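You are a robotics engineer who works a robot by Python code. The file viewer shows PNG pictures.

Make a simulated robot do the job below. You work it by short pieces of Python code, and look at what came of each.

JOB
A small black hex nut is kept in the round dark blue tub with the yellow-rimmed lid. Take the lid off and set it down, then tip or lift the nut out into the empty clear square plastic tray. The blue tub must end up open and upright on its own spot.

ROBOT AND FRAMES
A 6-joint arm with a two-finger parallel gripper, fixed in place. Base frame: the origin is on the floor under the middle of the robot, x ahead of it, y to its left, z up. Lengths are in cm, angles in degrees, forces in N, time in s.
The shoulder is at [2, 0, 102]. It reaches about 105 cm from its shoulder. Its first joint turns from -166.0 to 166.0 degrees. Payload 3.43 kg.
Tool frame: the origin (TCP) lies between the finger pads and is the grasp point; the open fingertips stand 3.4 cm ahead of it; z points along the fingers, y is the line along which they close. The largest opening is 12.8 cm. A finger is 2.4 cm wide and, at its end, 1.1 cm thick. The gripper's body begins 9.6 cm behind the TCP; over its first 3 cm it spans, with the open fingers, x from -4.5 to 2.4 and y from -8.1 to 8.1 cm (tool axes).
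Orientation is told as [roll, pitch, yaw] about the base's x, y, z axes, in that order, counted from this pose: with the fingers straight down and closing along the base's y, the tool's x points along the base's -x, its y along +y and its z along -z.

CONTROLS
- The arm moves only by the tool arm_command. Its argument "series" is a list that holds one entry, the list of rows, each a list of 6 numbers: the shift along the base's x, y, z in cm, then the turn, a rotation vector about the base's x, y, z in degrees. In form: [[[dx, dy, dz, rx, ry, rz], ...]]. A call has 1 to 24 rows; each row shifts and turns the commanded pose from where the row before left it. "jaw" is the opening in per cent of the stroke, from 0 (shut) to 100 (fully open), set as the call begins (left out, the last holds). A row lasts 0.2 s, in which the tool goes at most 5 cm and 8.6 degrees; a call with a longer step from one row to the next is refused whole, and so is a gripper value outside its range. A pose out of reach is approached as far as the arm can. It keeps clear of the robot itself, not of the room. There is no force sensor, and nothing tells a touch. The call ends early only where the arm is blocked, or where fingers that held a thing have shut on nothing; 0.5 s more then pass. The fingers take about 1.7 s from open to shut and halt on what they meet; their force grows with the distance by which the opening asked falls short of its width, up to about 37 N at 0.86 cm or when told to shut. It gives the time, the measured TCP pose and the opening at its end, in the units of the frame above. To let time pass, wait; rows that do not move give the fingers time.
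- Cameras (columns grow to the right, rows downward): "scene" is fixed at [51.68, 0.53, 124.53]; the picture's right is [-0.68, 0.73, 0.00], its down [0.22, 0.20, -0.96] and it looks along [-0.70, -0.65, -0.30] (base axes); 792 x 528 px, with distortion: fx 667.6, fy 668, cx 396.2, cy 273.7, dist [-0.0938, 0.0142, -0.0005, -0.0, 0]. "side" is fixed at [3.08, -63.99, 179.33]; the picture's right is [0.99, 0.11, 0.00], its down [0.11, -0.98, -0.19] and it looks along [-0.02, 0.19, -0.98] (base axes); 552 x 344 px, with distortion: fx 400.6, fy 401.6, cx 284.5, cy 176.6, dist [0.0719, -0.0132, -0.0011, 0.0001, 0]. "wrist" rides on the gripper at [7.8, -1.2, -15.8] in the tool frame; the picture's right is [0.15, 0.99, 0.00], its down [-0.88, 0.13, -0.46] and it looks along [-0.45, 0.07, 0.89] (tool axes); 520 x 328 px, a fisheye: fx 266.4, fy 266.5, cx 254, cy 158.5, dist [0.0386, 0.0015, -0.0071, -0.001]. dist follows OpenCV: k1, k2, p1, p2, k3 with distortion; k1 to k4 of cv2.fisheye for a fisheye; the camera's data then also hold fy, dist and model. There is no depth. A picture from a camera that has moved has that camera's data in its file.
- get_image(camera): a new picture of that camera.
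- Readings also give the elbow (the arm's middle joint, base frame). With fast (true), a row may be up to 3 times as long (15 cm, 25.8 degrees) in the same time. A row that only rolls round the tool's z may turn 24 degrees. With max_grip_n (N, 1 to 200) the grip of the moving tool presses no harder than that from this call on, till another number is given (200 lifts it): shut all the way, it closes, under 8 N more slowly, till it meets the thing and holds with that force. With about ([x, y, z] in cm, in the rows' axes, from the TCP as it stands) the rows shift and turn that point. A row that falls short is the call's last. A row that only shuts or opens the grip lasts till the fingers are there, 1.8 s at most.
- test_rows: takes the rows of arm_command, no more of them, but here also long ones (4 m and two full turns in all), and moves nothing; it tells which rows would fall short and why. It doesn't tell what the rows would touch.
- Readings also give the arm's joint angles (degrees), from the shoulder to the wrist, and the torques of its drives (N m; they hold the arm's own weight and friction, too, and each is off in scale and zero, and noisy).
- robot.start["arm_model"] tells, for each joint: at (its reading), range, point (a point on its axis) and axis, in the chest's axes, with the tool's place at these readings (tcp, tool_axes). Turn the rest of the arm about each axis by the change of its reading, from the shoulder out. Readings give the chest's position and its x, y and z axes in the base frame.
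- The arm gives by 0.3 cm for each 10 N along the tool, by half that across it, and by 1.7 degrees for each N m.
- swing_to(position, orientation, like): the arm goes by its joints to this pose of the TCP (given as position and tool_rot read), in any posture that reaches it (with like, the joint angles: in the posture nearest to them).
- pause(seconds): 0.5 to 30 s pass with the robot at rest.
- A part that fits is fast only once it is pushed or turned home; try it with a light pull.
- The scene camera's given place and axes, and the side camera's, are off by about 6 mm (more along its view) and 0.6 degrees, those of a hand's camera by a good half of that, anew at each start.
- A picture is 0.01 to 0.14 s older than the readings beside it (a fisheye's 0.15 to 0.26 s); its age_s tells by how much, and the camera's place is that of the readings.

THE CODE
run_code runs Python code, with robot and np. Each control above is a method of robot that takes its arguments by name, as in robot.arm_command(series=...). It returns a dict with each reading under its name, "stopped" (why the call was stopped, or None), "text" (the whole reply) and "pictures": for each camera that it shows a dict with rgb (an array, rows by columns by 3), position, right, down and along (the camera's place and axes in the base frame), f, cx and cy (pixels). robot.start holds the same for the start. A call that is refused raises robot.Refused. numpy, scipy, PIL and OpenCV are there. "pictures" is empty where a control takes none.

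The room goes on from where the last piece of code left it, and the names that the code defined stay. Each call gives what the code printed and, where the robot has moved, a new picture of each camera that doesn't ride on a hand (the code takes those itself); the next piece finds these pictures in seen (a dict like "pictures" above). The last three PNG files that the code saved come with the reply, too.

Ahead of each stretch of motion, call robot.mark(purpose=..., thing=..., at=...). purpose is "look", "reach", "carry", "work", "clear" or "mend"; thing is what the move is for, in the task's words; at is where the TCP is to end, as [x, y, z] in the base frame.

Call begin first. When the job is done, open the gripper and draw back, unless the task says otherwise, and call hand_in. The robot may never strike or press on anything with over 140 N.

Request:
begin()

```text
The code runs in /workdir/runs/start0.
clock: 0.0
position: [-25.14, -36.74, 112.35]
tool_rot: [-0.1, 0.1, 0.1]
opening: 12.8
joint angles: [126.5, 2.0, 0.0, 99.5, 0.0, 78.5, -126.5]
joint torques: [1.64, -18.54, -0.66, -12.17, 0.14, 0.09, -0.08]
elbow: [-1.11, -4.28, 142.01]
chest position: [-0.12, -0.13, 101.92]
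chest axes: [[1.0, 0.0, 0.0001], [0.0, 1.0, 0.0], [-0.0001, 0.0, 1.0]]
at 0 s; pictures: scene, side
```

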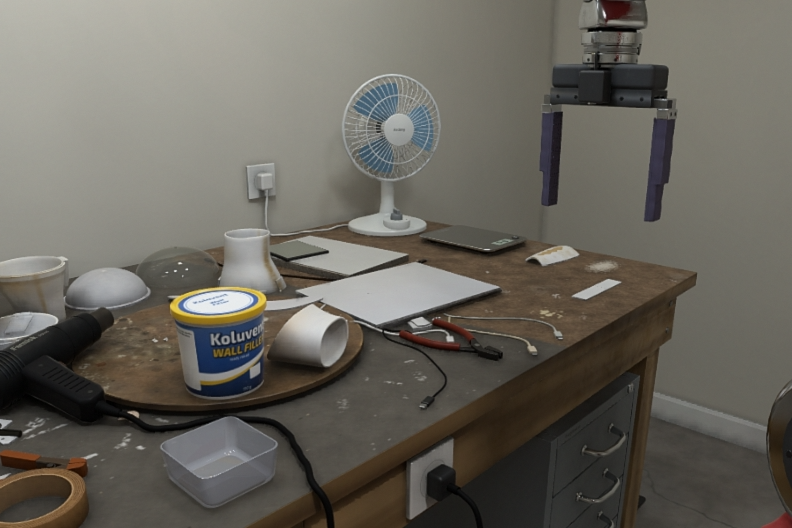

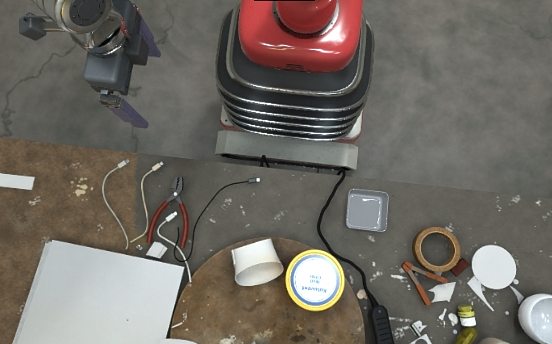

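```python
from PIL import Image
import cv2
s=robot.start
for k,v in s.items():
    if k!='pictures': print(k,':',v)
for c,p in s['pictures'].items():
    print(c,{k:(v if k!='rgb' else v.shape) for k,v in p.items()})
def crop(p,box,sc,name):
    im=Image.fromarray(p['rgb'] if isinstance(p,dict) else p).crop(box)
    im=im.resize((int(im.width*sc),int(im.height*sc)),Image.BICUBIC); im.save(name)
P0=s['pictures']
crop(P0['scene'],(130,260,390,528),4,'a.png')
crop(P0['side'],(220,160,420,344),5,'b.png')
w=robot.get_image(camera='wrist')
print(w['text'])
pw=w['pictures']['wrist']
print({k:(v if k!='rgb' else v.shape) for k,v in pw.items()})
crop(pw,(0,0,520,328),2,'c.png')
```

```text
stopped : None
text : clock: 0.0
position: [-25.14, -36.74, 112.35]
tool_rot: [-0.1, 0.1, 0.1]
opening: 12.8
joint angles: [126.5, 2.0, 0.0, 99.5, 0.0, 78.5, -126.5]
joint torques: [1.64, -18.54, -0.66, -12.17, 0.14, 0.09, -0.08]
elbow: [-1.11, -4.28, 142.01]
chest position: [-0.12, -0.13, 101.92]
chest axes: [[1.0, 0.0, 0.0001], [0.0, 1.0, 0.0], [-0.0001, 0.0, 1.0]]
clock : 0.0
position : [-25.14, -36.74, 112.35]
tool_rot : [-0.1, 0.1, 0.1]
opening : 12.8
joint angles : [126.5, 2.0, 0.0, 99.5, 0.0, 78.5, -126.5]
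joint torques : [1.64, -18.54, -0.66, -12.17, 0.14, 0.09, -0.08]
elbow : [-1.11, -4.28, 142.01]
chest position : [-0.12, -0.13, 101.92]
chest axes : [[1.0, 0.0, 0.0001], [0.0, 1.0, 0.0], [-0.0001, 0.0, 1.0]]
arm_model : {'at': [126.52, 2.0, 0.0, 99.47, 0.01, 78.47, -126.51], 'range': [[-164.0, 164.0], [-84.0, 118.0], [0.0, 0.0], [2.0, 147.0], [-164.0, 164.0], [-115.0, 115.0], [-172.0, 172.0]], 'point': [[2.01, 0.0, -17.35], [2.01, 0.0, 0.15], [1.76, -0.33, 12.09], [-1.2, -4.34, 39.82], [-9.16, -15.1, 41.19], [-25.09, -36.61, 35.76], [-25.09, -36.61, 28.76]], 'axis': [[-0.0001, 0.0, -1.0], [0.8037, -0.5951, -0.0001], [0.0, 0.0, 0.0], [0.8037, -0.5951, -0.0001], [-0.5832, -0.7876, -0.1989], [0.8037, -0.5951, 0.0002], [-0.0005, -0.001, -1.0]], 'slides': [False, False, False, False, False, False, False], 'tcp': [-25.1, -36.63, 10.66], 'tool_axes': [[-1.0, 0.0001, 0.0005], [0.0001, 1.0, -0.001], [-0.0005, -0.001, -1.0]]}
scene {'position': array([ 51.68,   0.53, 124.53]), 'right': array([-0.6824,  0.7309,  0.    ]), 'down': array([ 0.2163,  0.2019, -0.9552]), 'along': array([-0.6982, -0.6519, -0.2959]), 'f': 667.6, 'cx': 396.2, 'cy': 273.7, 'fy': 668.0, 'dist': array([-0.0938,  0.0142, -0.0005, -0.    ,  0.    ]), 'model': 'radial', 'age_s': 0.037, 'rgb': (528, 792, 3)}
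wrist {'position': array([-32.99, -37.66, 128.21]), 'right': array([-1.453e-01,  9.893e-01, -4.000e-04]), 'down': array([0.8803, 0.1295, 0.4563]), 'along': array([ 0.4516,  0.0659, -0.8898]), 'f': 266.4, 'cx': 254.0, 'cy': 158.5, 'fy': 266.5, 'dist': array([ 0.0386,  0.0015, -0.0071, -0.001 ]), 'model': 'fisheye', 'age_s': 0.177, 'rgb': (328, 520, 3)}
side {'position': array([  3.08, -63.99, 179.33]), 'right': array([0.9938, 0.1113, 0.    ]), 'down': array([ 0.1093, -0.9754, -0.1915]), 'along': array([-0.0213,  0.1903, -0.9815]), 'f': 400.6, 'cx': 284.5, 'cy': 176.6, 'fy': 401.6, 'dist': array([ 0.0719, -0.0132, -0.0011,  0.0001,  0.    ]), 'model': 'radial', 'age_s': 0.034, 'rgb': (344, 552, 3)}
taken
{'position': array([-32.99, -37.66, 128.21]), 'right': array([-1.453e-01,  9.893e-01, -4.000e-04]), 'down': array([0.8803, 0.1295, 0.4563]), 'along': array([ 0.4516,  0.0659, -0.8898]), 'f': 266.4, 'cx': 254.0, 'cy': 158.5, 'fy': 266.5, 'dist': array([ 0.0386,  0.0015, -0.0071, -0.001 ]), 'model': 'fisheye', 'age_s': 0.177, 'rgb': (328, 520, 3)}
at 0 s; pictures: a.png, b.png, c.png
```

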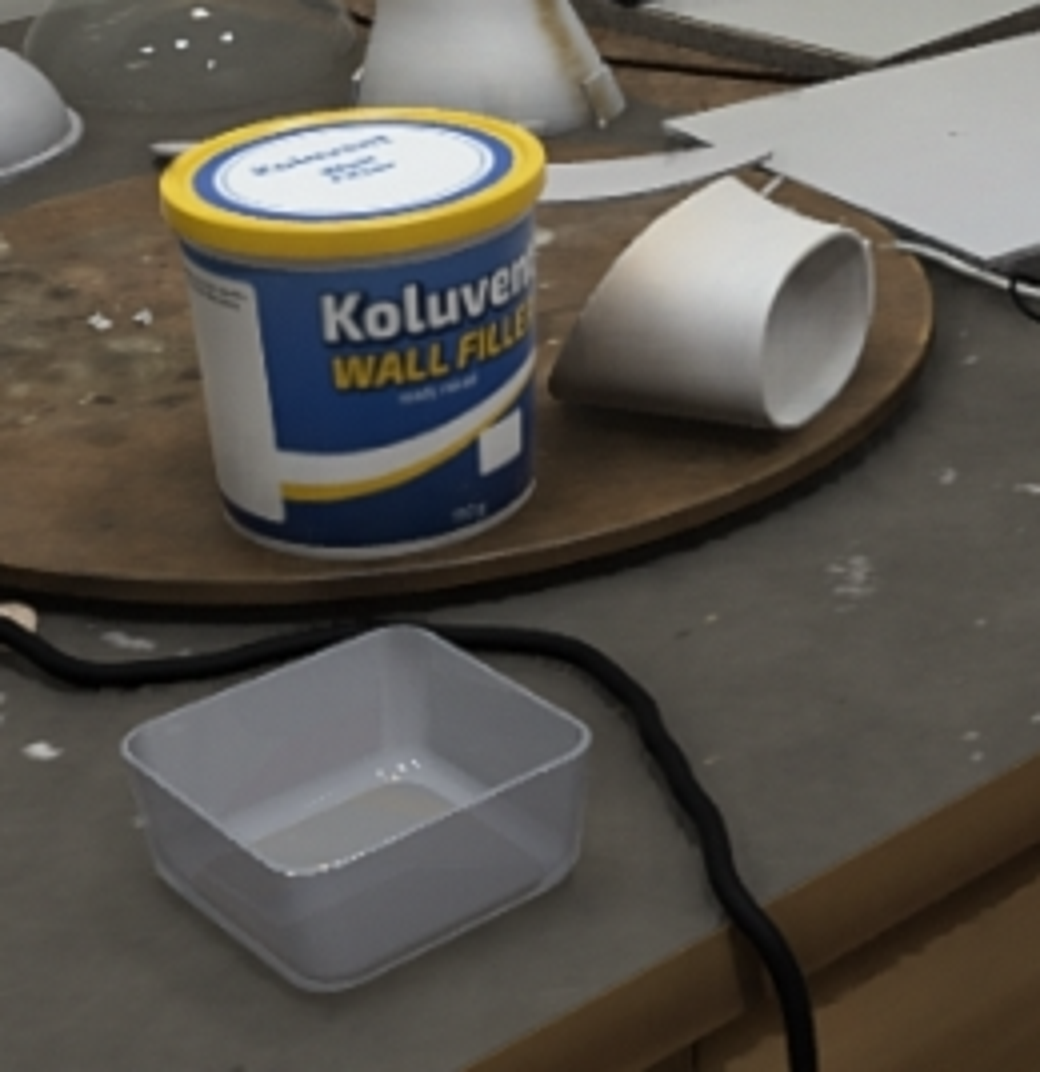

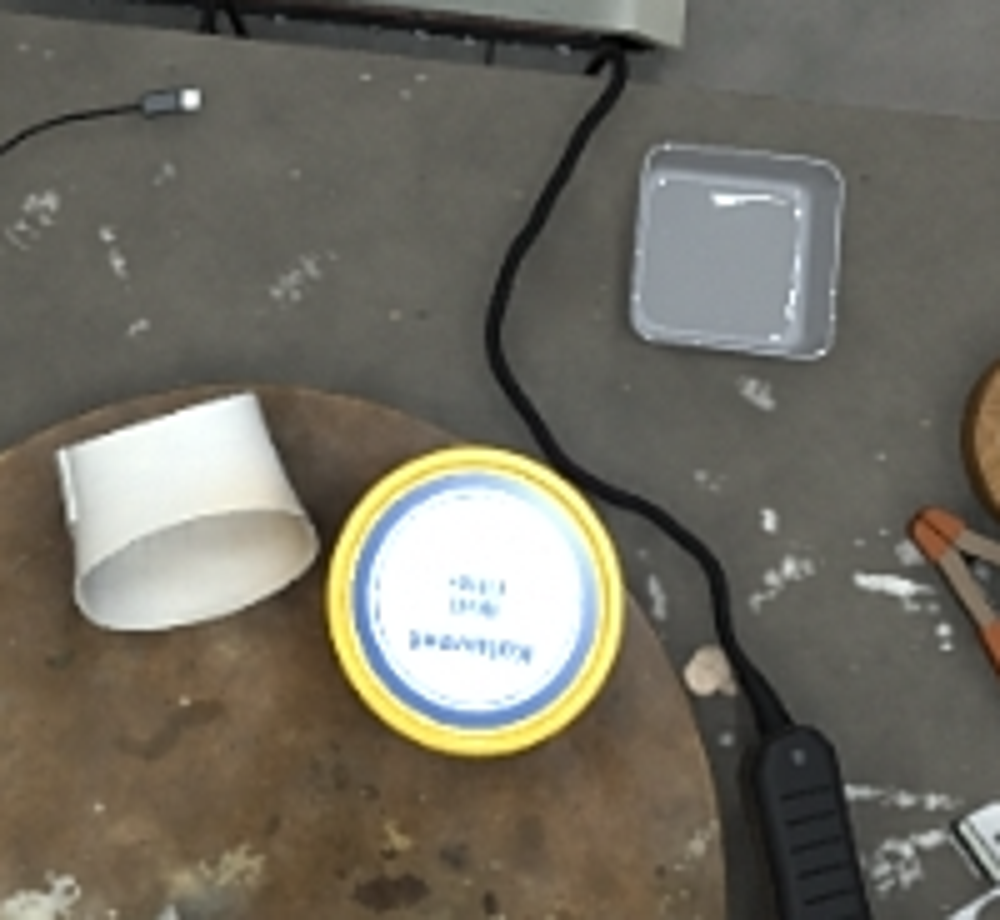

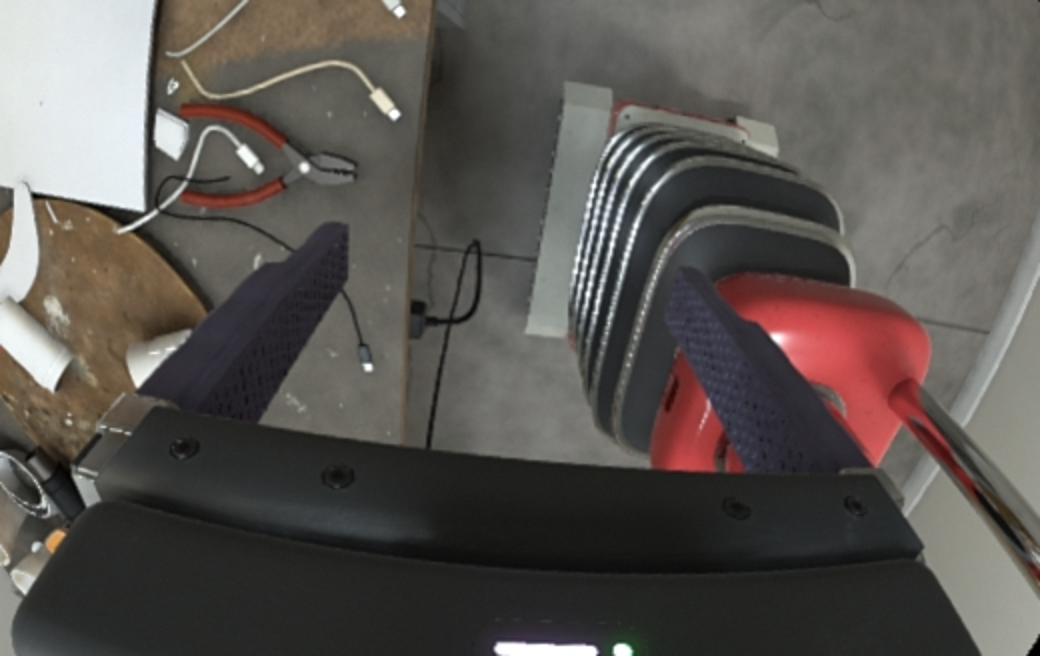

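```python
from scipy.optimize import least_squares
from scipy.spatial.transform import Rotation as Rot
def K(p): return np.array([[p['f'],0,p['cx']],[0,p['fy'],p['cy']],[0,0,1.]])
def Rc(p): return np.array([p['right'],p['down'],p['along']])
def ray(p,uv):
    a=np.array(uv,float).reshape(-1,1,2)
    if p['model']=='fisheye': n=cv2.fisheye.undistortPoints(a,K(p),np.array(p['dist'],float))
    else: n=cv2.undistortPoints(a,K(p),np.array(p['dist'],float))
    n=n.reshape(-1,2); d=np.c_[n,np.ones(len(n))]@Rc(p)
    d/=np.linalg.norm(d,axis=1)[:,None]
    return d[0] if np.ndim(uv)==1 else d
def proj(p,X):
    X=np.array(X,float); x=(X.reshape(-1,3)-p['position'])@Rc(p).T
    if p['model']=='fisheye': u,_=cv2.fisheye.projectPoints(x.reshape(-1,1,3),np.zeros(3),np.zeros(3),K(p),np.array(p['dist'],float))
    else: u,_=cv2.projectPoints(x,np.zeros(3),np.zeros(3),K(p),np.array(p['dist'],float))
    u=u.reshape(-1,2); return u[0] if X.ndim==1 else u
def onz(p,uv,z):
    d=ray(p,uv); t=(z-p['position'][2])/d[...,2]
    return p['position']+d*t[...,None] if np.ndim(t) else p['position']+d*t
def tri(obs):
    A=np.zeros((3,3));b=np.zeros(3)
    for p,uv in obs:
        d=ray(p,uv);M=np.eye(3)-np.outer(d,d);A+=M;b+=M@p['position']
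    X=np.linalg.solve(A,b)
    return X.round(2),[ (proj(p,X)-uv).round(1) for p,uv in obs]
sc,sd=P0['scene'],P0['side']
A=lambda x,y:(130+x/4-.375,260+y/4-.375)
B=lambda x,y:(220+x/5-.4,160+y/5-.4)
print('lid c',tri([(sc,A(354,168)),(sd,B(476,600))]))
print('usb',tri([(sc,(422,405)),(sd,B(190,99)),(pw,(183.5,183))]))
print('tray near-top corner',tri([(sc,A(290,874)),(sd,B(835,165))]))
print('tray',tri([(sc,A(590,738)),(sd,B(655,148))]))
print('tray',tri([(sc,A(400,624)),(sd,B(638,335))]))
print('tray',tri([(sc,A(124,748)),(sd,B(826,352))]))
print('spot',tri([(sc,A(40,750)),(sd,B(769,519))]))
crop(sc,(160,275,280,410),8,'a.png')
crop(sd,(275,240,355,320),12,'b.png')
crop(sd,(0,0,552,344),2.5,'c.png')
```

```text
lid c (array([  9.88, -68.21,  96.91]), [array([2.8, 0. ]), array([1.4, 1.1])])
usb (array([ -4.51, -47.22,  85.23]), [array([ 2.1, -3.5]), array([3.2, 0.7]), array([ 0.4, -2.7])])
tray near-top corner (array([ 25.21, -47.82,  88.59]), [array([ 7.1, -0.3]), array([2.4, 1.7])])
tray (array([ 16.82, -47.85,  88.5 ]), [array([ 4.1, -0.3]), array([1.4, 1.2])])
tray (array([ 16.76, -56.39,  88.39]), [array([ 3.8, -0.1]), array([1.5, 1.2])])
tray (array([ 25.2 , -56.14,  88.29]), [array([4.2, 0. ]), array([1.6, 1.1])])
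spot (array([ 24.07, -63.74,  84.42]), [array([4.6, 0.1]), array([1.9, 1.3])])
at 0 s; pictures: a.png, b.png, c.png
```

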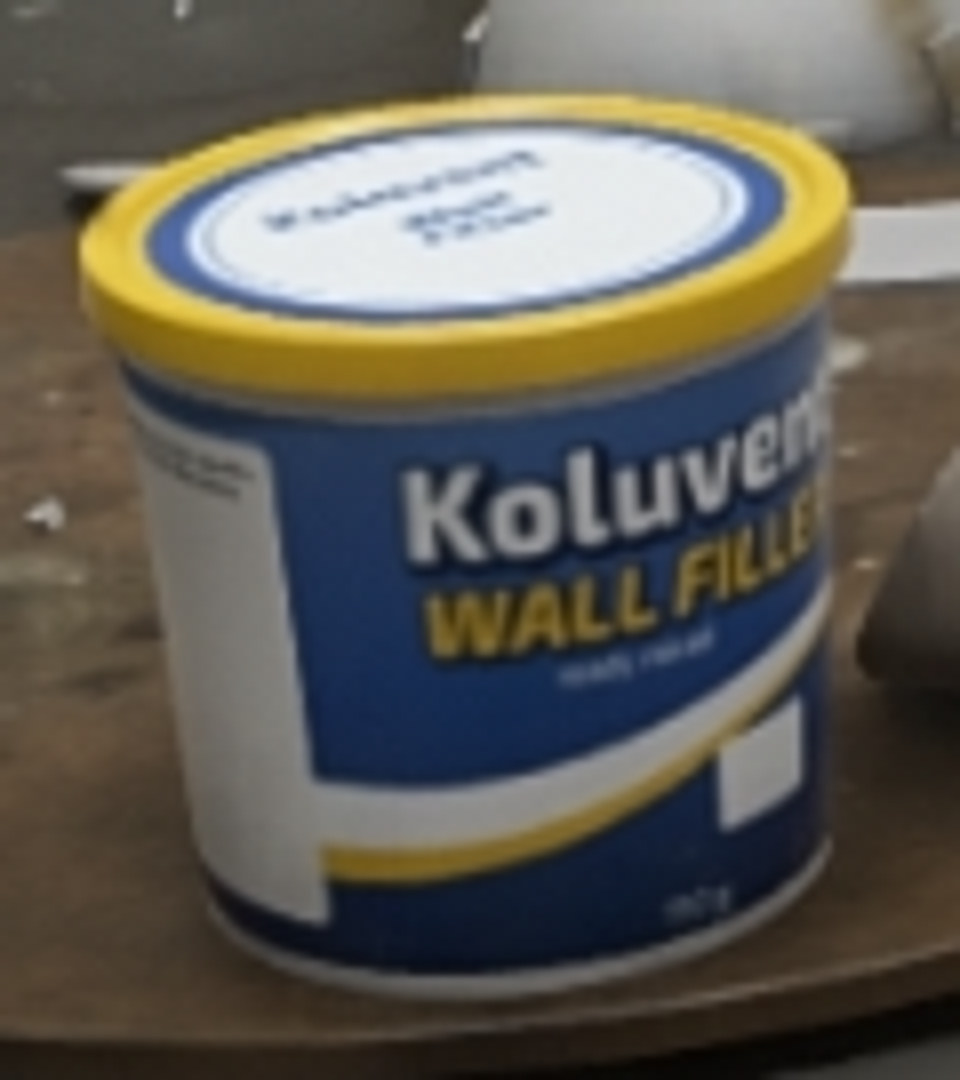

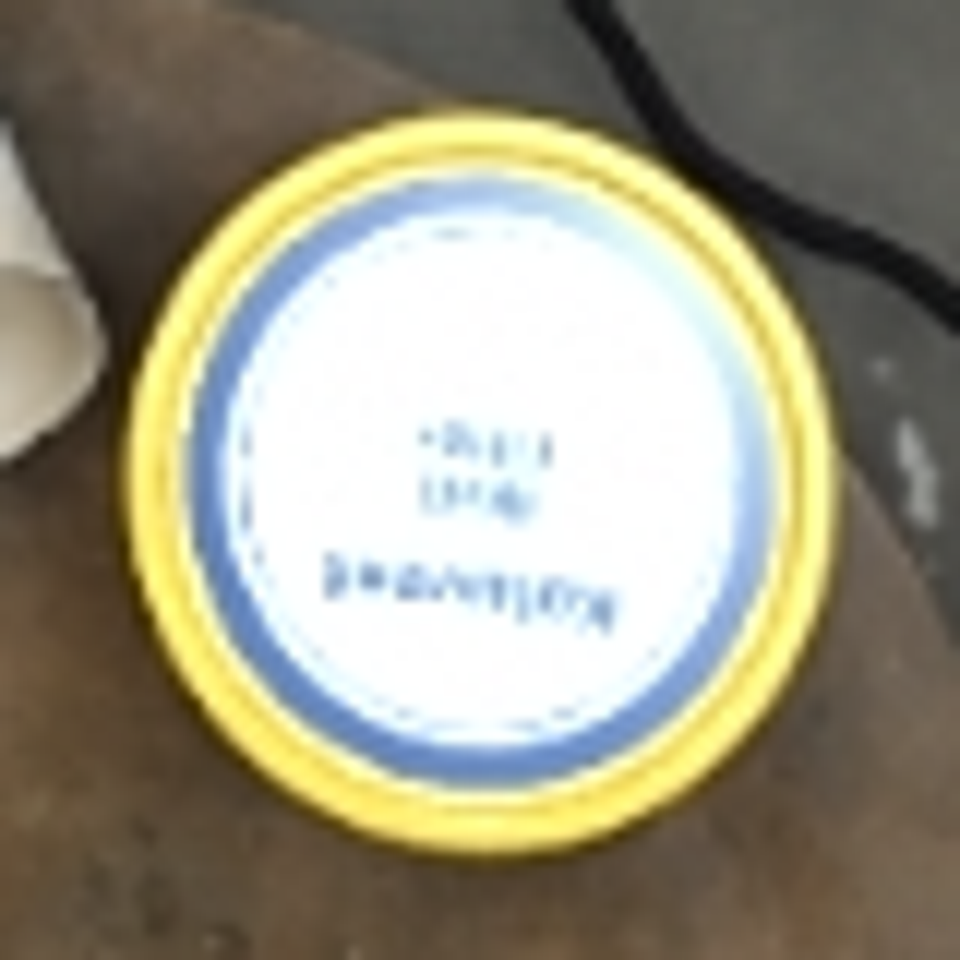

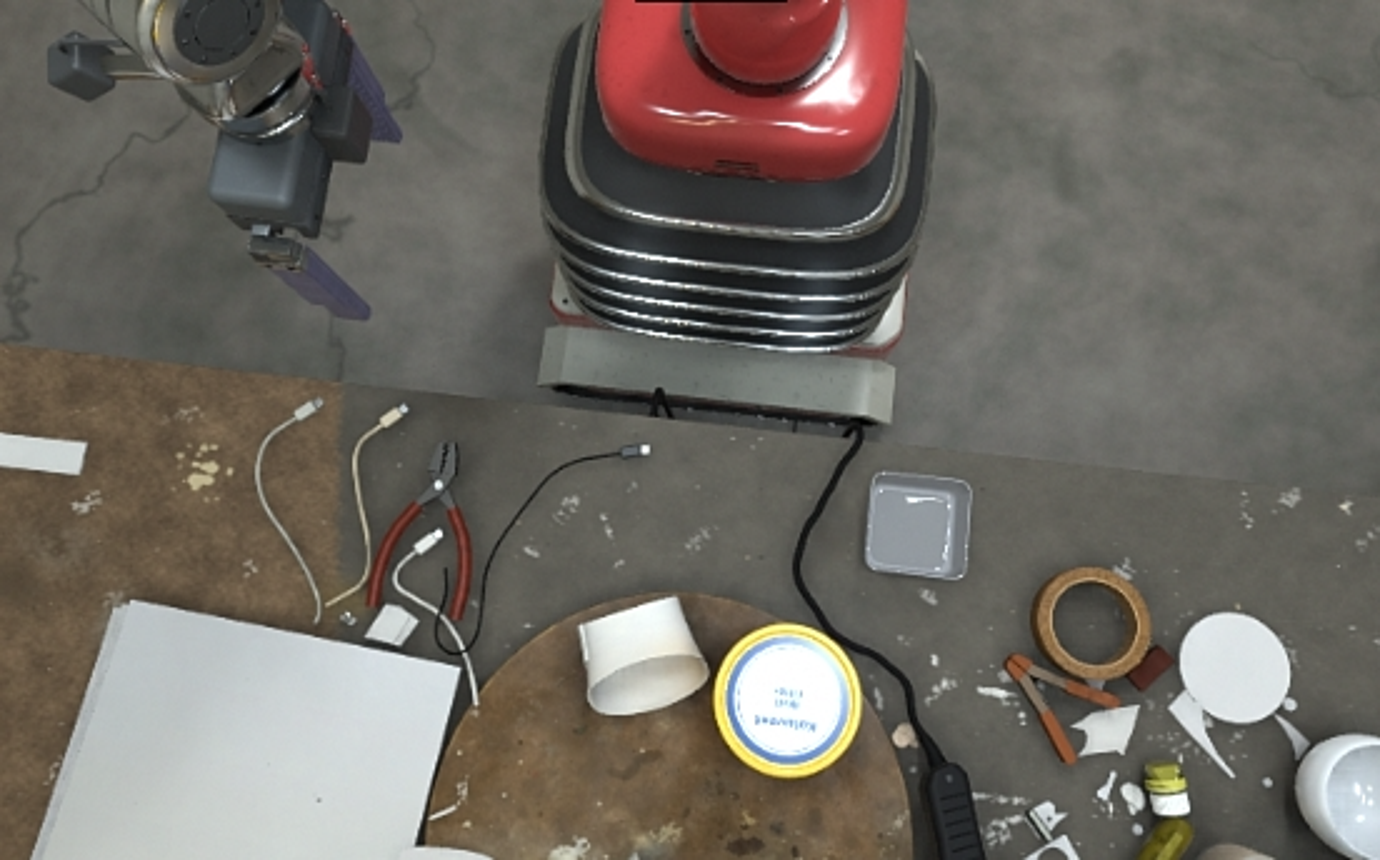

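```python
from PIL import ImageDraw
def grid(p,box,sc_,name,step=10,pts=None,gain=1.0):
    a=p['rgb'] if isinstance(p,dict) else p
    if gain!=1: a=(255*(a/255.)**(1/gain)).astype(np.uint8)
    im=Image.fromarray(a).crop(box); im=im.resize((int(im.width*sc_),int(im.height*sc_)),Image.BICUBIC)
    d=ImageDraw.Draw(im)
    if step:
        for x in range((box[0]//step+1)*step,box[2],step):
            X=(x-box[0]+.5)*sc_; d.line([X,0,X,8],fill=(255,0,0)); d.text((X+2,8),str(x),fill=(255,0,0))
        for y in range((box[1]//step+1)*step,box[3],step):
            Y=(y-box[1]+.5)*sc_; d.line([0,Y,8,Y],fill=(255,0,0)); d.text((10,Y-4),str(y),fill=(255,0,0))
    if pts is not None:
        for u in pts:
            X=(u[0]-box[0]+.5)*sc_;Y=(u[1]-box[1]+.5)*sc_; d.ellipse([X-1.5,Y-1.5,X+1.5,Y+1.5],fill=(255,0,0))
    im.save(name)
R0=np.diag([-1.,1,-1])
def toolR(rpy): return Rot.from_euler('xyz',rpy,degrees=True).as_matrix()@R0
T=np.array(s['position']);TR=toolR(s['tool_rot'])
tips=np.array([[x,y,3.4] for y in(-7.5,-6.4,6.4,7.5) for x in (-1.2,1.2)])
W=T+tips@TR.T
grid(sc,(525,90,695,235),6,'a.png',pts=proj(sc,W),gain=1.4)
grid(sd,(85,0,175,140),7,'b.png',pts=proj(sd,W),gain=1.2)
grid(pw,(60,90,450,250),3.5,'c.png',pts=proj(pw,W),gain=1.4,step=20)
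```

```text
at 0 s; pictures: a.png, b.png, c.png
```

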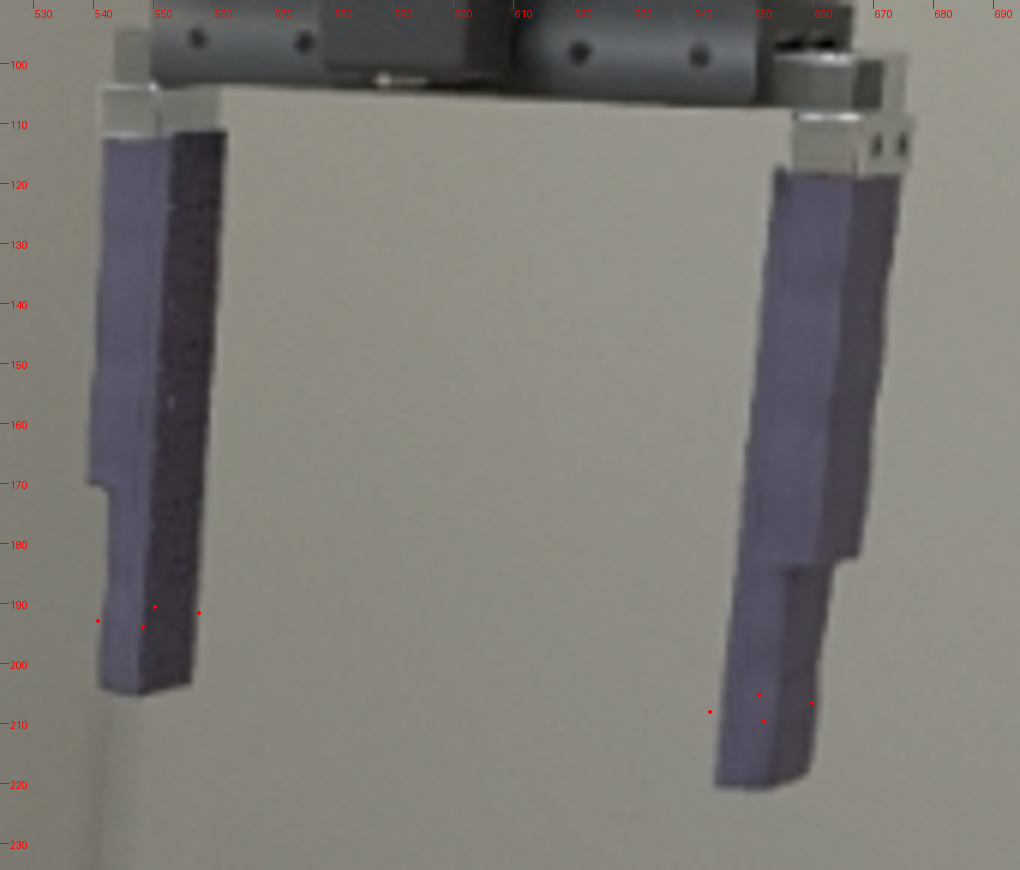

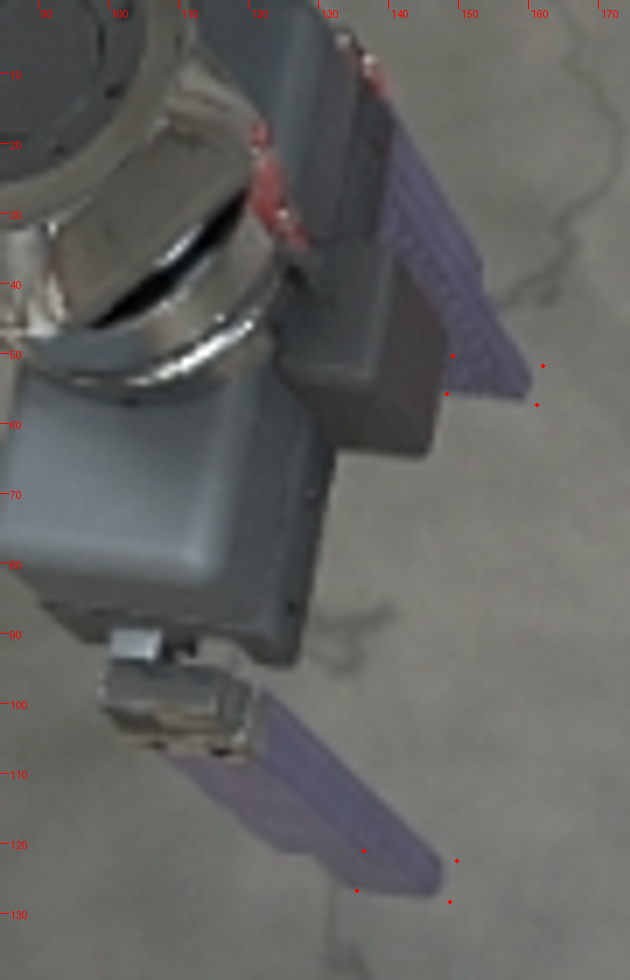

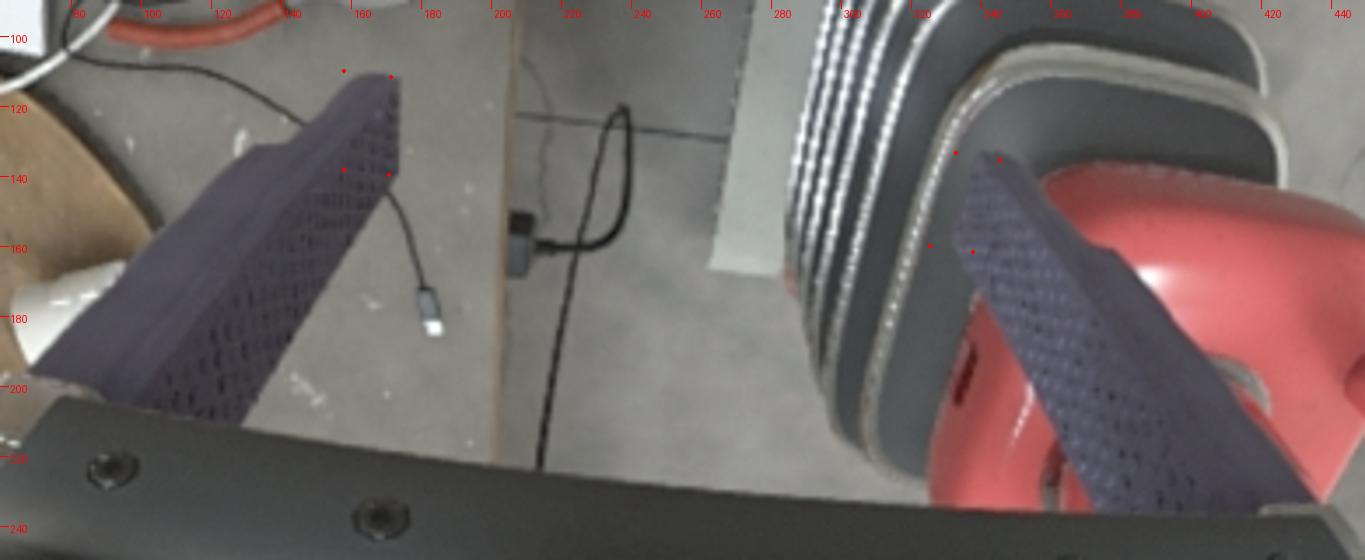

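```python
grid(sc,(340,250,640,430),4.5,'a.png',step=20,gain=1.3)
grid(sd,(0,140,280,310),5,'b.png',step=20)
grid(pw,(0,0,230,230),5,'c.png',step=20)
```

```text
at 0 s; pictures: a.png, b.png, c.png
```

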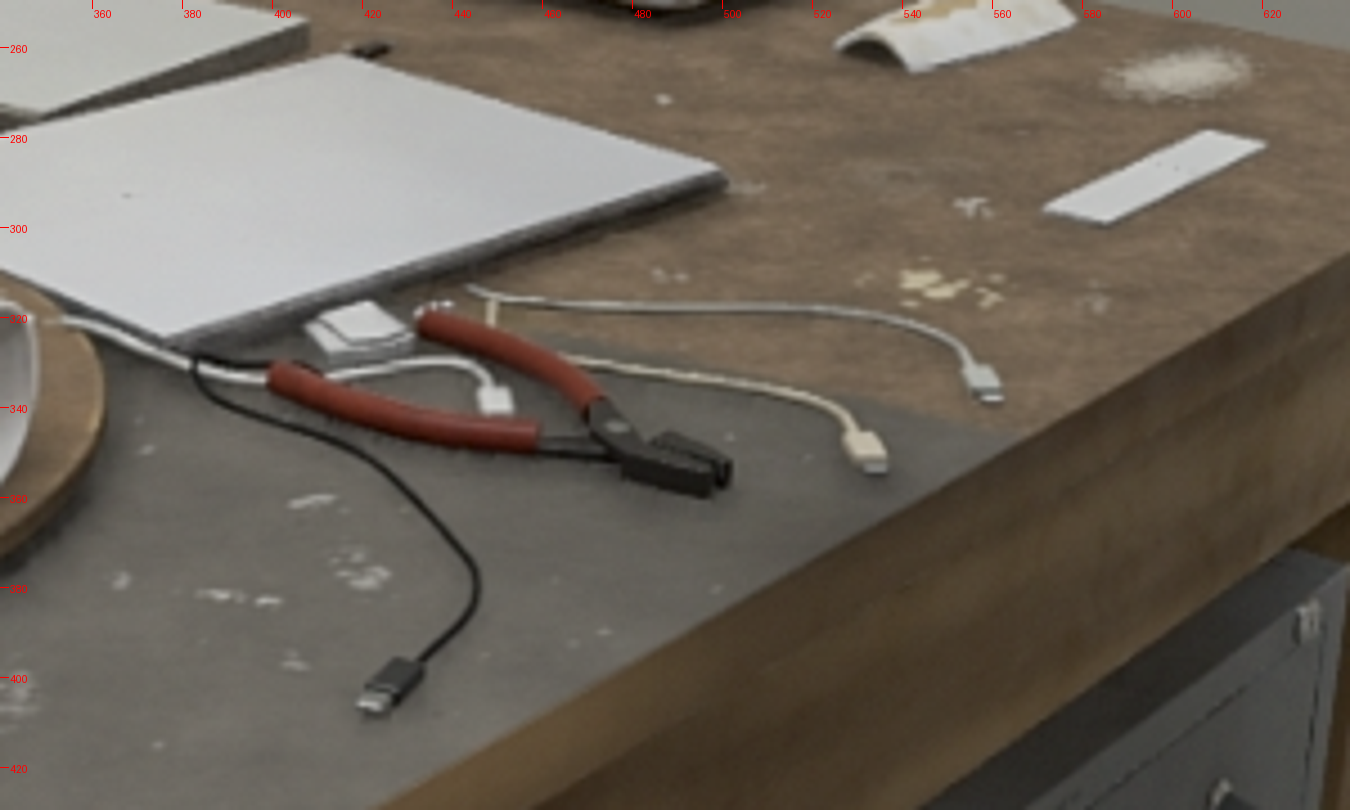

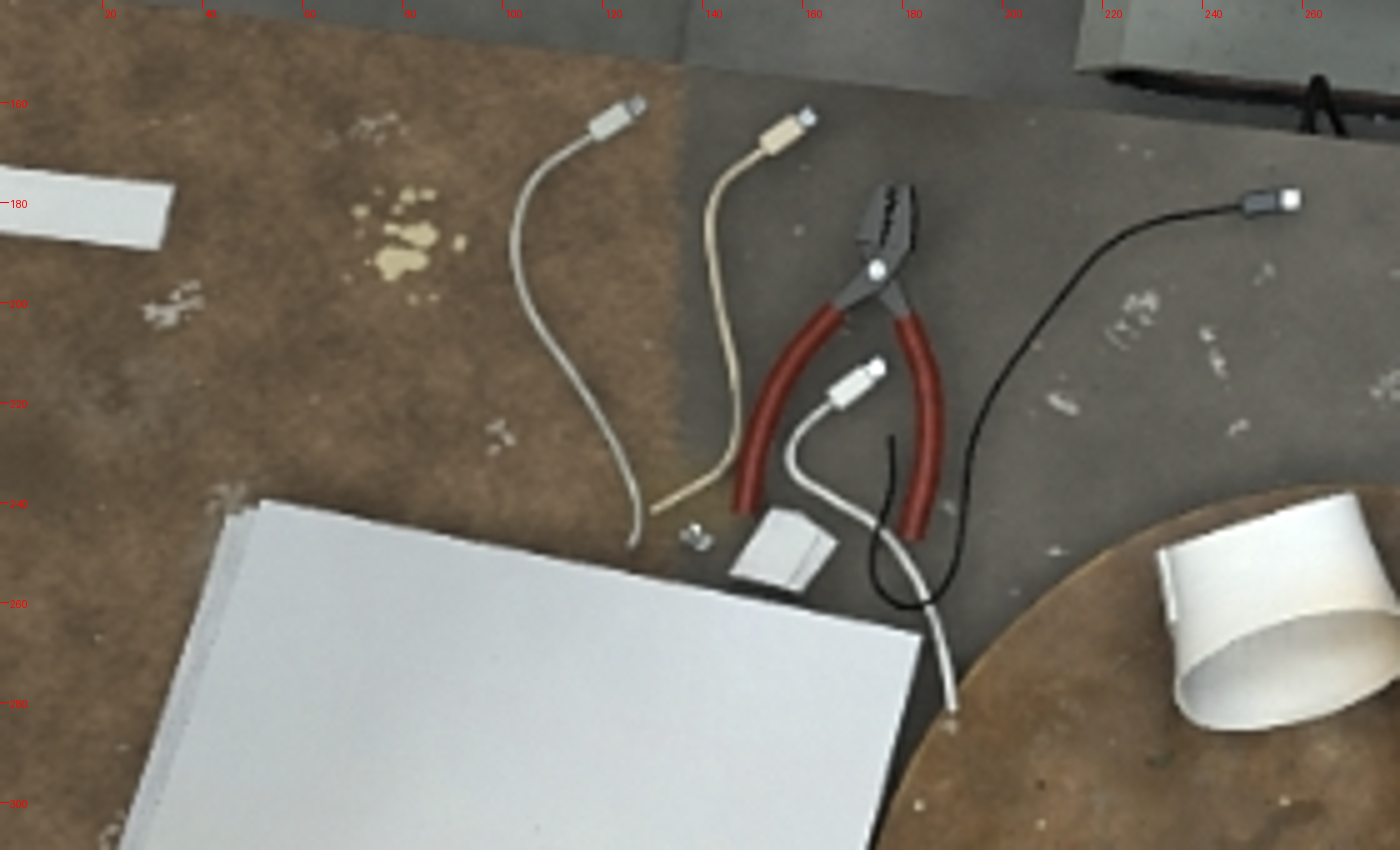

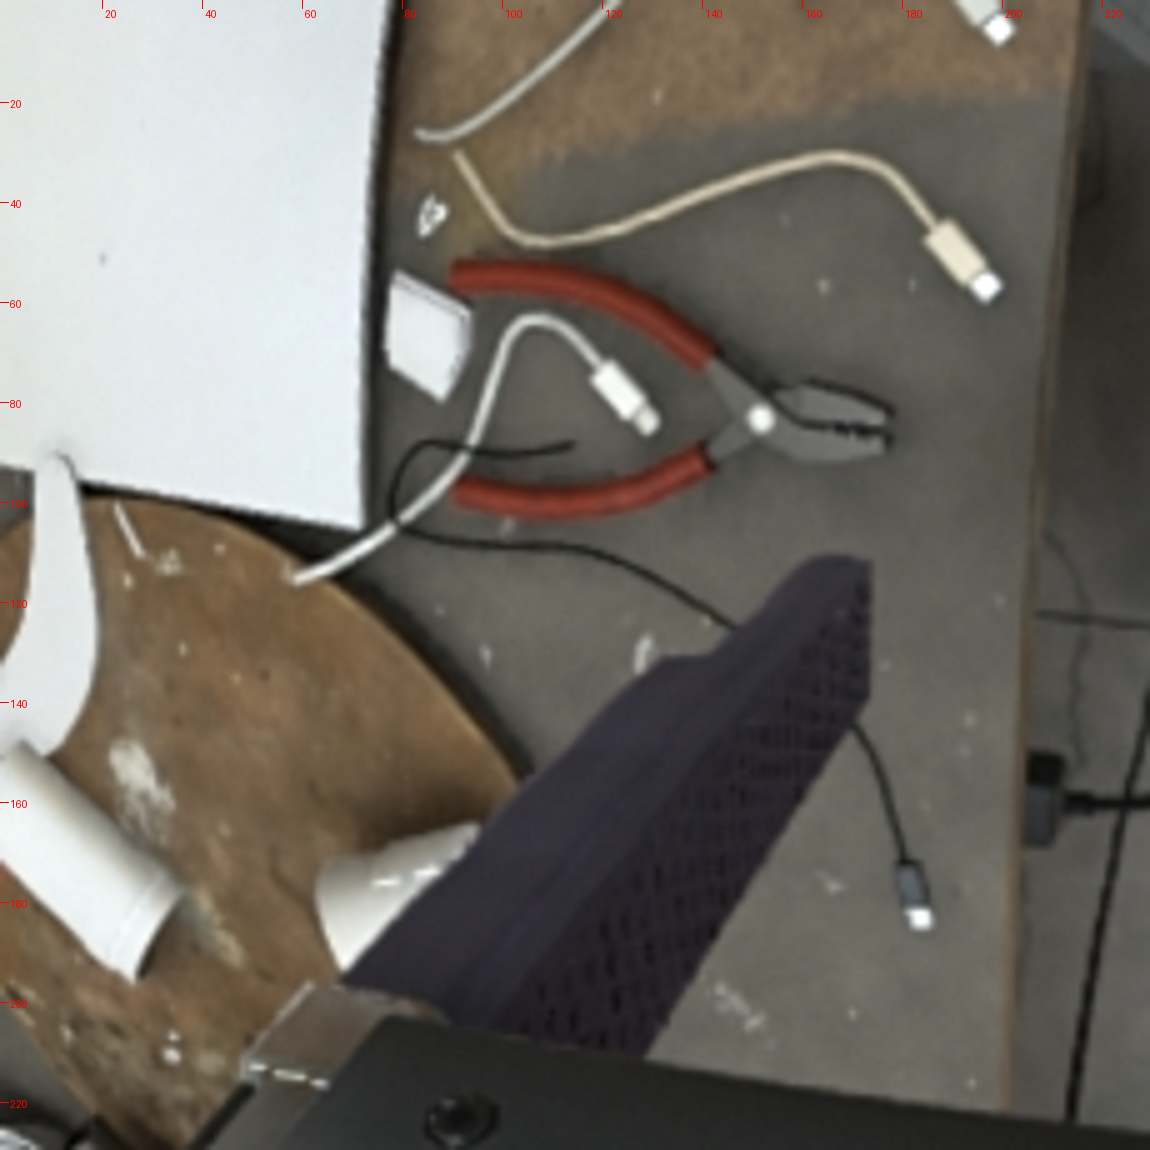

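```python
def G(box,k): return lambda x,y:(box[0]+x/k-.5,box[1]+y/k-.5)
a=G((340,250),4.5);b=G((0,140),5);c=G((0,0),5)
IM={'sc':('scene',sc),'sd':('side',sd),'w0':('wrist',pw)}
F={ 'usbk':{'sc':a(374,701),'sd':b(1290,199),'w0':c(920,917)},
 'usbc':{'sc':a(874,463),'sd':b(807,118),'w0':c(986,286)},
 'usbw':{'sc':a(990,394),'sd':b(636,105),'w0':c(998,29)},
 'rivet':{'sc':a(617,427),'sd':b(877,269),'w0':c(761,418)},
 'sheet':{'sc':a(167,338),'sd':b(921,635),'w0':c(363,529)},
 'dot':{'sc':a(127,195),'sd':b(538,828),'w0':c(102,259)},
 'strip1':{'sc':a(1106,223),'sd':b(175,185)},
 'strip2':{'sc':a(1043,209),'sd':b(160,250)},
 't_s1':{'sc':a(147,449),'sd':b(1056,551),'w0':c(486,655)},
 't_s2':{'sc':a(293,662),'sd':b(1265,272),'w0':c(831,883)},
 't_s3':{'sc':a(729,437),'sd':b(799,231),'w0':c(824,286)},
 't_s4':{'sc':a(121,580),'sd':b(1238,427)},
 't_s5':{'sc':A(40,750),'sd':B(769,519)},
 'lidc':{'sc':G((160,275),8)(467,215),'sd':G((275,240),12)(482,480)},
}
fa=G((525,90),6);fb=G((85,0),7);fc=G((60,90),3.5)
tw=lambda x,y,z=3.4:T+TR@np.array([x,y,z])
KN=[('sc',tw(-1.2,-6.4),fa(139,697),1),('sc',tw(1.2,-6.4),fa(192,684),1.5),('sc',tw(-1.2,-7.5),fa(97,690),1.5),
    ('sc',tw(-1.2,6.4),fa(714,786),1),('sc',tw(-1.2,7.5),fa(768,794),1.5),('sc',tw(1.2,7.5),fa(811,775),1.5),
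    ('sd',tw(-1.2,6.4),fb(528,401),1),('sd',tw(-1.2,-7.5),fb(440,900),1),
    ('w0',tw(1.2,-6.4),fc(401,77),1),('w0',tw(-1.2,-6.4),fc(398,174),1),('w0',tw(1.2,6.4),fc(974,150),1),('w0',tw(-1.2,6.4),fc(951,242),1)]
CI={'scene':0,'side':1,'wrist':2}
def corr(p,cam,x):
    v=x[6*CI[cam]:6*CI[cam]+6]; q=dict(p); R=Rc(p)
    q['position']=p['position']+v[:3]@R
    R2=Rot.from_rotvec(np.radians(v[3:])).as_matrix()@R
    q['right'],q['down'],q['along']=R2; return q
def BA(verbose=True):
    names=list(F)
    X0=[tri([(IM[i][1],uv) for i,uv in F[n].items()])[0] for n in names]
    x0=np.r_[np.zeros(18),85.5,np.ravel(X0)]
    sig=np.array([.5,.5,.8,.5,.5,.5]*2+[.25,.25,.35,.3,.3,.3])
    def res(x):
        C={i:corr(p,cam,x) for i,(cam,p) in IM.items()}
        r=[x[:18]/sig]
        for j,n in enumerate(names):
            X=x[19+3*j:22+3*j]
            for i,uv in F[n].items(): r.append((proj(C[i],X)-uv)/.5)
            if n.startswith('t_'): r.append([(X[2]-x[18])/.03])
        for i,X,uv,sg in KN: r.append((proj(C[i],X)-uv)/sg)
        return np.concatenate(r)
    o=least_squares(res,x0,loss='soft_l1',f_scale=2)
    x=o.x; sdv=np.sqrt(np.diag(np.linalg.inv(o.jac.T@o.jac)))
    if verbose:
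        print('cost',o.cost,len(o.fun)-len(x));print(x[:18].reshape(3,6).round(2),'table',x[18].round(2),sdv[18].round(2))
        C={i:corr(p,cam,x) for i,(cam,p) in IM.items()}
        for j,n in enumerate(names): 
            X=x[19+3*j:22+3*j];print(n,X.round(2),sdv[19+3*j:22+3*j].round(2),{i:(proj(C[i],X)-uv).round(1).tolist() for i,uv in F[n].items()})
        print([(i,(proj(C[i],X)-uv).round(1).tolist()) for i,X,uv,sg in KN])
    return x
XC=BA()
```

```text
cost 133.95330310689656 60
[[ 0.25 -0.13  0.74 -0.94  0.01  0.17]
 [ 0.29  0.1  -0.25 -0.06 -0.1   0.26]
 [-0.33 -0.02  0.29  0.1   0.05 -0.47]] table 86.13 0.19
usbk [ -4.74 -47.35  86.43] [0.16 0.13 0.18] {'sc': [0.0, -0.0], 'sd': [0.1, 0.2], 'w0': [0.1, 0.0]}
usbc [-27.89 -46.09  86.56] [0.12 0.11 0.18] {'sc': [0.1, 0.1], 'sd': [-0.1, -0.2], 'w0': [-0.3, 0.1]}
usbw [-35.81 -46.44  86.57] [0.14 0.11 0.19] {'sc': [-0.1, -0.1], 'sd': [0.2, -0.0], 'w0': [0.1, -0.1]}
rivet [-23.23 -52.96  87.3 ] [0.12 0.13 0.18] {'sc': [0.0, 0.0], 'sd': [-0.1, 0.1], 'w0': [0.0, 0.1]}
sheet [-18.43 -68.83  87.57] [0.16 0.21 0.22] {'sc': [-0.3, 0.1], 'sd': [-0.1, -0.6], 'w0': [-0.3, -0.1]}
dot [-28.58 -80.7   87.9 ] [0.21 0.35 0.29] {'sc': [1.3, -0.6], 'sd': [19.3, 12.5], 'w0': [0.4, -0.3]}
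strip1 [-55.81 -52.61  86.44] [0.27 0.18 0.24] {'sc': [-0.1, 0.0], 'sd': [-0.1, -0.1]}
strip2 [-55.89 -55.56  86.34] [0.27 0.2  0.25] {'sc': [-0.4, 0.2], 'sd': [-0.2, -0.5]}
t_s1 [-13.34 -64.7   86.14] [0.16 0.19 0.19] {'sc': [-0.2, 0.2], 'sd': [-0.3, 0.0], 'w0': [0.2, -0.0]}
t_s2 [ -5.46 -50.94  86.12] [0.16 0.14 0.19] {'sc': [0.3, -0.2], 'sd': [0.1, 0.4], 'w0': [0.0, 0.3]}
t_s3 [-27.44 -51.41  86.13] [0.13 0.12 0.19] {'sc': [0.0, -0.1], 'sd': [0.0, -0.1], 'w0': [-0.1, 0.0]}
t_s4 [ -5.79 -58.19  86.13] [0.17 0.17 0.19] {'sc': [0.0, 0.1], 'sd': [-0.0, 0.1]}
t_s5 [ 23.83 -63.43  86.13] [0.29 0.26 0.19] {'sc': [0.0, 0.1], 'sd': [-0.0, 0.1]}
lidc [  9.9  -67.87  98.54] [0.24 0.23 0.17] {'sc': [-0.3, -0.0], 'sd': [-0.3, -0.3]}
[('sc', [0.1, 0.2]), ('sc', [0.7, -0.1]), ('sc', [-0.3, 0.2]), ('sc', [-0.4, -0.1]), ('sc', [-0.4, -0.1]), ('sc', [0.5, 0.1]), ('sd', [-0.1, 0.2]), ('sd', [-0.3, -0.4]), ('w0', [-0.0, -0.5]), ('w0', [0.3, 0.6]), ('w0', [0.1, -0.2]), ('w0', [-0.9, 0.3])]
at 0 s; pictures: none, as the robot has not moved
```

```python
del F['dot']['sd']
XC=BA(False); print(XC[:19].round(2))
SC=corr(sc,'scene',XC);SD=corr(sd,'side',XC)
lc=tri([(SC,F['lidc']['sc']),(SD,F['lidc']['sd'])])[0];print(lc)
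def circ(cx,cy,z,r,n=60):
    t=np.linspace(0,2*np.pi,n,endpoint=False);return np.c_[cx+r*np.cos(t),cy+r*np.sin(t),np.full(n,z)]
g=G((275,240),12)
e=onz(SD,np.array([g(126,480),g(838,480),g(482,110),g(482,855)]),lc[2]-.2);print(e,np.linalg.norm(e[0]-e[1]),np.linalg.norm(e[2]-e[3]))
pts=np.r_[circ(*lc[:2],lc[2],5.87),circ(*lc[:2],lc[2]-1.2,5.87),circ(*lc[:2],87.9,4.9)]
grid(SC,(160,275,280,410),8,'a.png',pts=proj(SC,pts),gain=1.2)
def topview(p,z,xr,yr,k,name,circs=()):
    xs=np.arange(xr[0],xr[1],1/k);ys=np.arange(yr[1],yr[0],-1/k)
    XX,YY=np.meshgrid(xs,ys);U=proj(p,np.c_[XX.ravel(),YY.ravel(),np.full(XX.size,z)]).reshape(*XX.shape,2).astype(np.float32)
    im=Image.fromarray(cv2.remap(p['rgb'],U[...,0],U[...,1],cv2.INTER_CUBIC));d=ImageDraw.Draw(im)
    st=5 if xr[1]-xr[0]>25 else 1
    for x in range(int(np.ceil(xr[0]/st))*st,int(xr[1])+1,st):
        X=(x-xr[0])*k;d.line([X,0,X,10],fill=(255,0,0));d.text((X+2,10),str(x),fill=(255,0,0))
    for y in range(int(np.ceil(yr[0]/st))*st,int(yr[1])+1,st):
        Y=(yr[1]-y)*k;d.line([0,Y,10,Y],fill=(255,0,0));d.text((12,Y-4),str(y),fill=(255,0,0))
    for cx,cy,r in circs:
        X=(cx-xr[0])*k;Y=(yr[1]-cy)*k;d.ellipse([X-r*k,Y-r*k,X+r*k,Y+r*k],outline=(0,255,0))
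    im.save(name)
topview(SD,86.13,(-25,45),(-88,-38),18,'b.png',[(3.5,-52,5.9),(*lc[:2],5.9)])
for uv1,uv2 in [(A(290,874),B(835,165)),(A(590,738),B(655,148)),(A(400,624),B(638,335)),(A(124,748),B(826,352))]: print(tri([(SC,uv1),(SD,uv2)]))
grid(SC,(0,220,400,528),3.2,'c.png',step=20,gain=1.3)
```

```text
[ 3.700e-01 -3.600e-01  4.600e-01 -7.600e-01  1.300e-01  2.000e-01
  2.000e-02 -3.000e-02 -3.700e-01  1.000e-01 -2.800e-01  1.100e-01
 -3.100e-01  1.000e-02  3.100e-01  0.000e+00  1.100e-01 -4.500e-01
  8.599e+01]
[  9.93 -68.07  98.45]
[[  4.16880271 -68.748097    98.25      ]
 [ 15.74580762 -67.41487379  98.25      ]
 [  9.3938017  -62.19037806  98.25      ]
 [ 10.51391216 -73.85655504  98.25      ]] 11.653519926127851 11.719826491017297
(array([ 25.07, -47.86,  89.96]), [array([ 1.7, -0.1]), array([0.6, 0.4])])
(array([ 16.79, -47.89,  89.96]), [array([-0.6,  0. ]), array([-0.2, -0.2])])
(array([ 16.72, -56.36,  89.9 ]), [array([-0.4,  0. ]), array([-0.1, -0.1])])
(array([ 25.05, -56.12,  89.72]), [array([-0.7, -0. ]), array([-0.3, -0.2])])
at 0 s; pictures: a.png, b.png, c.png
```

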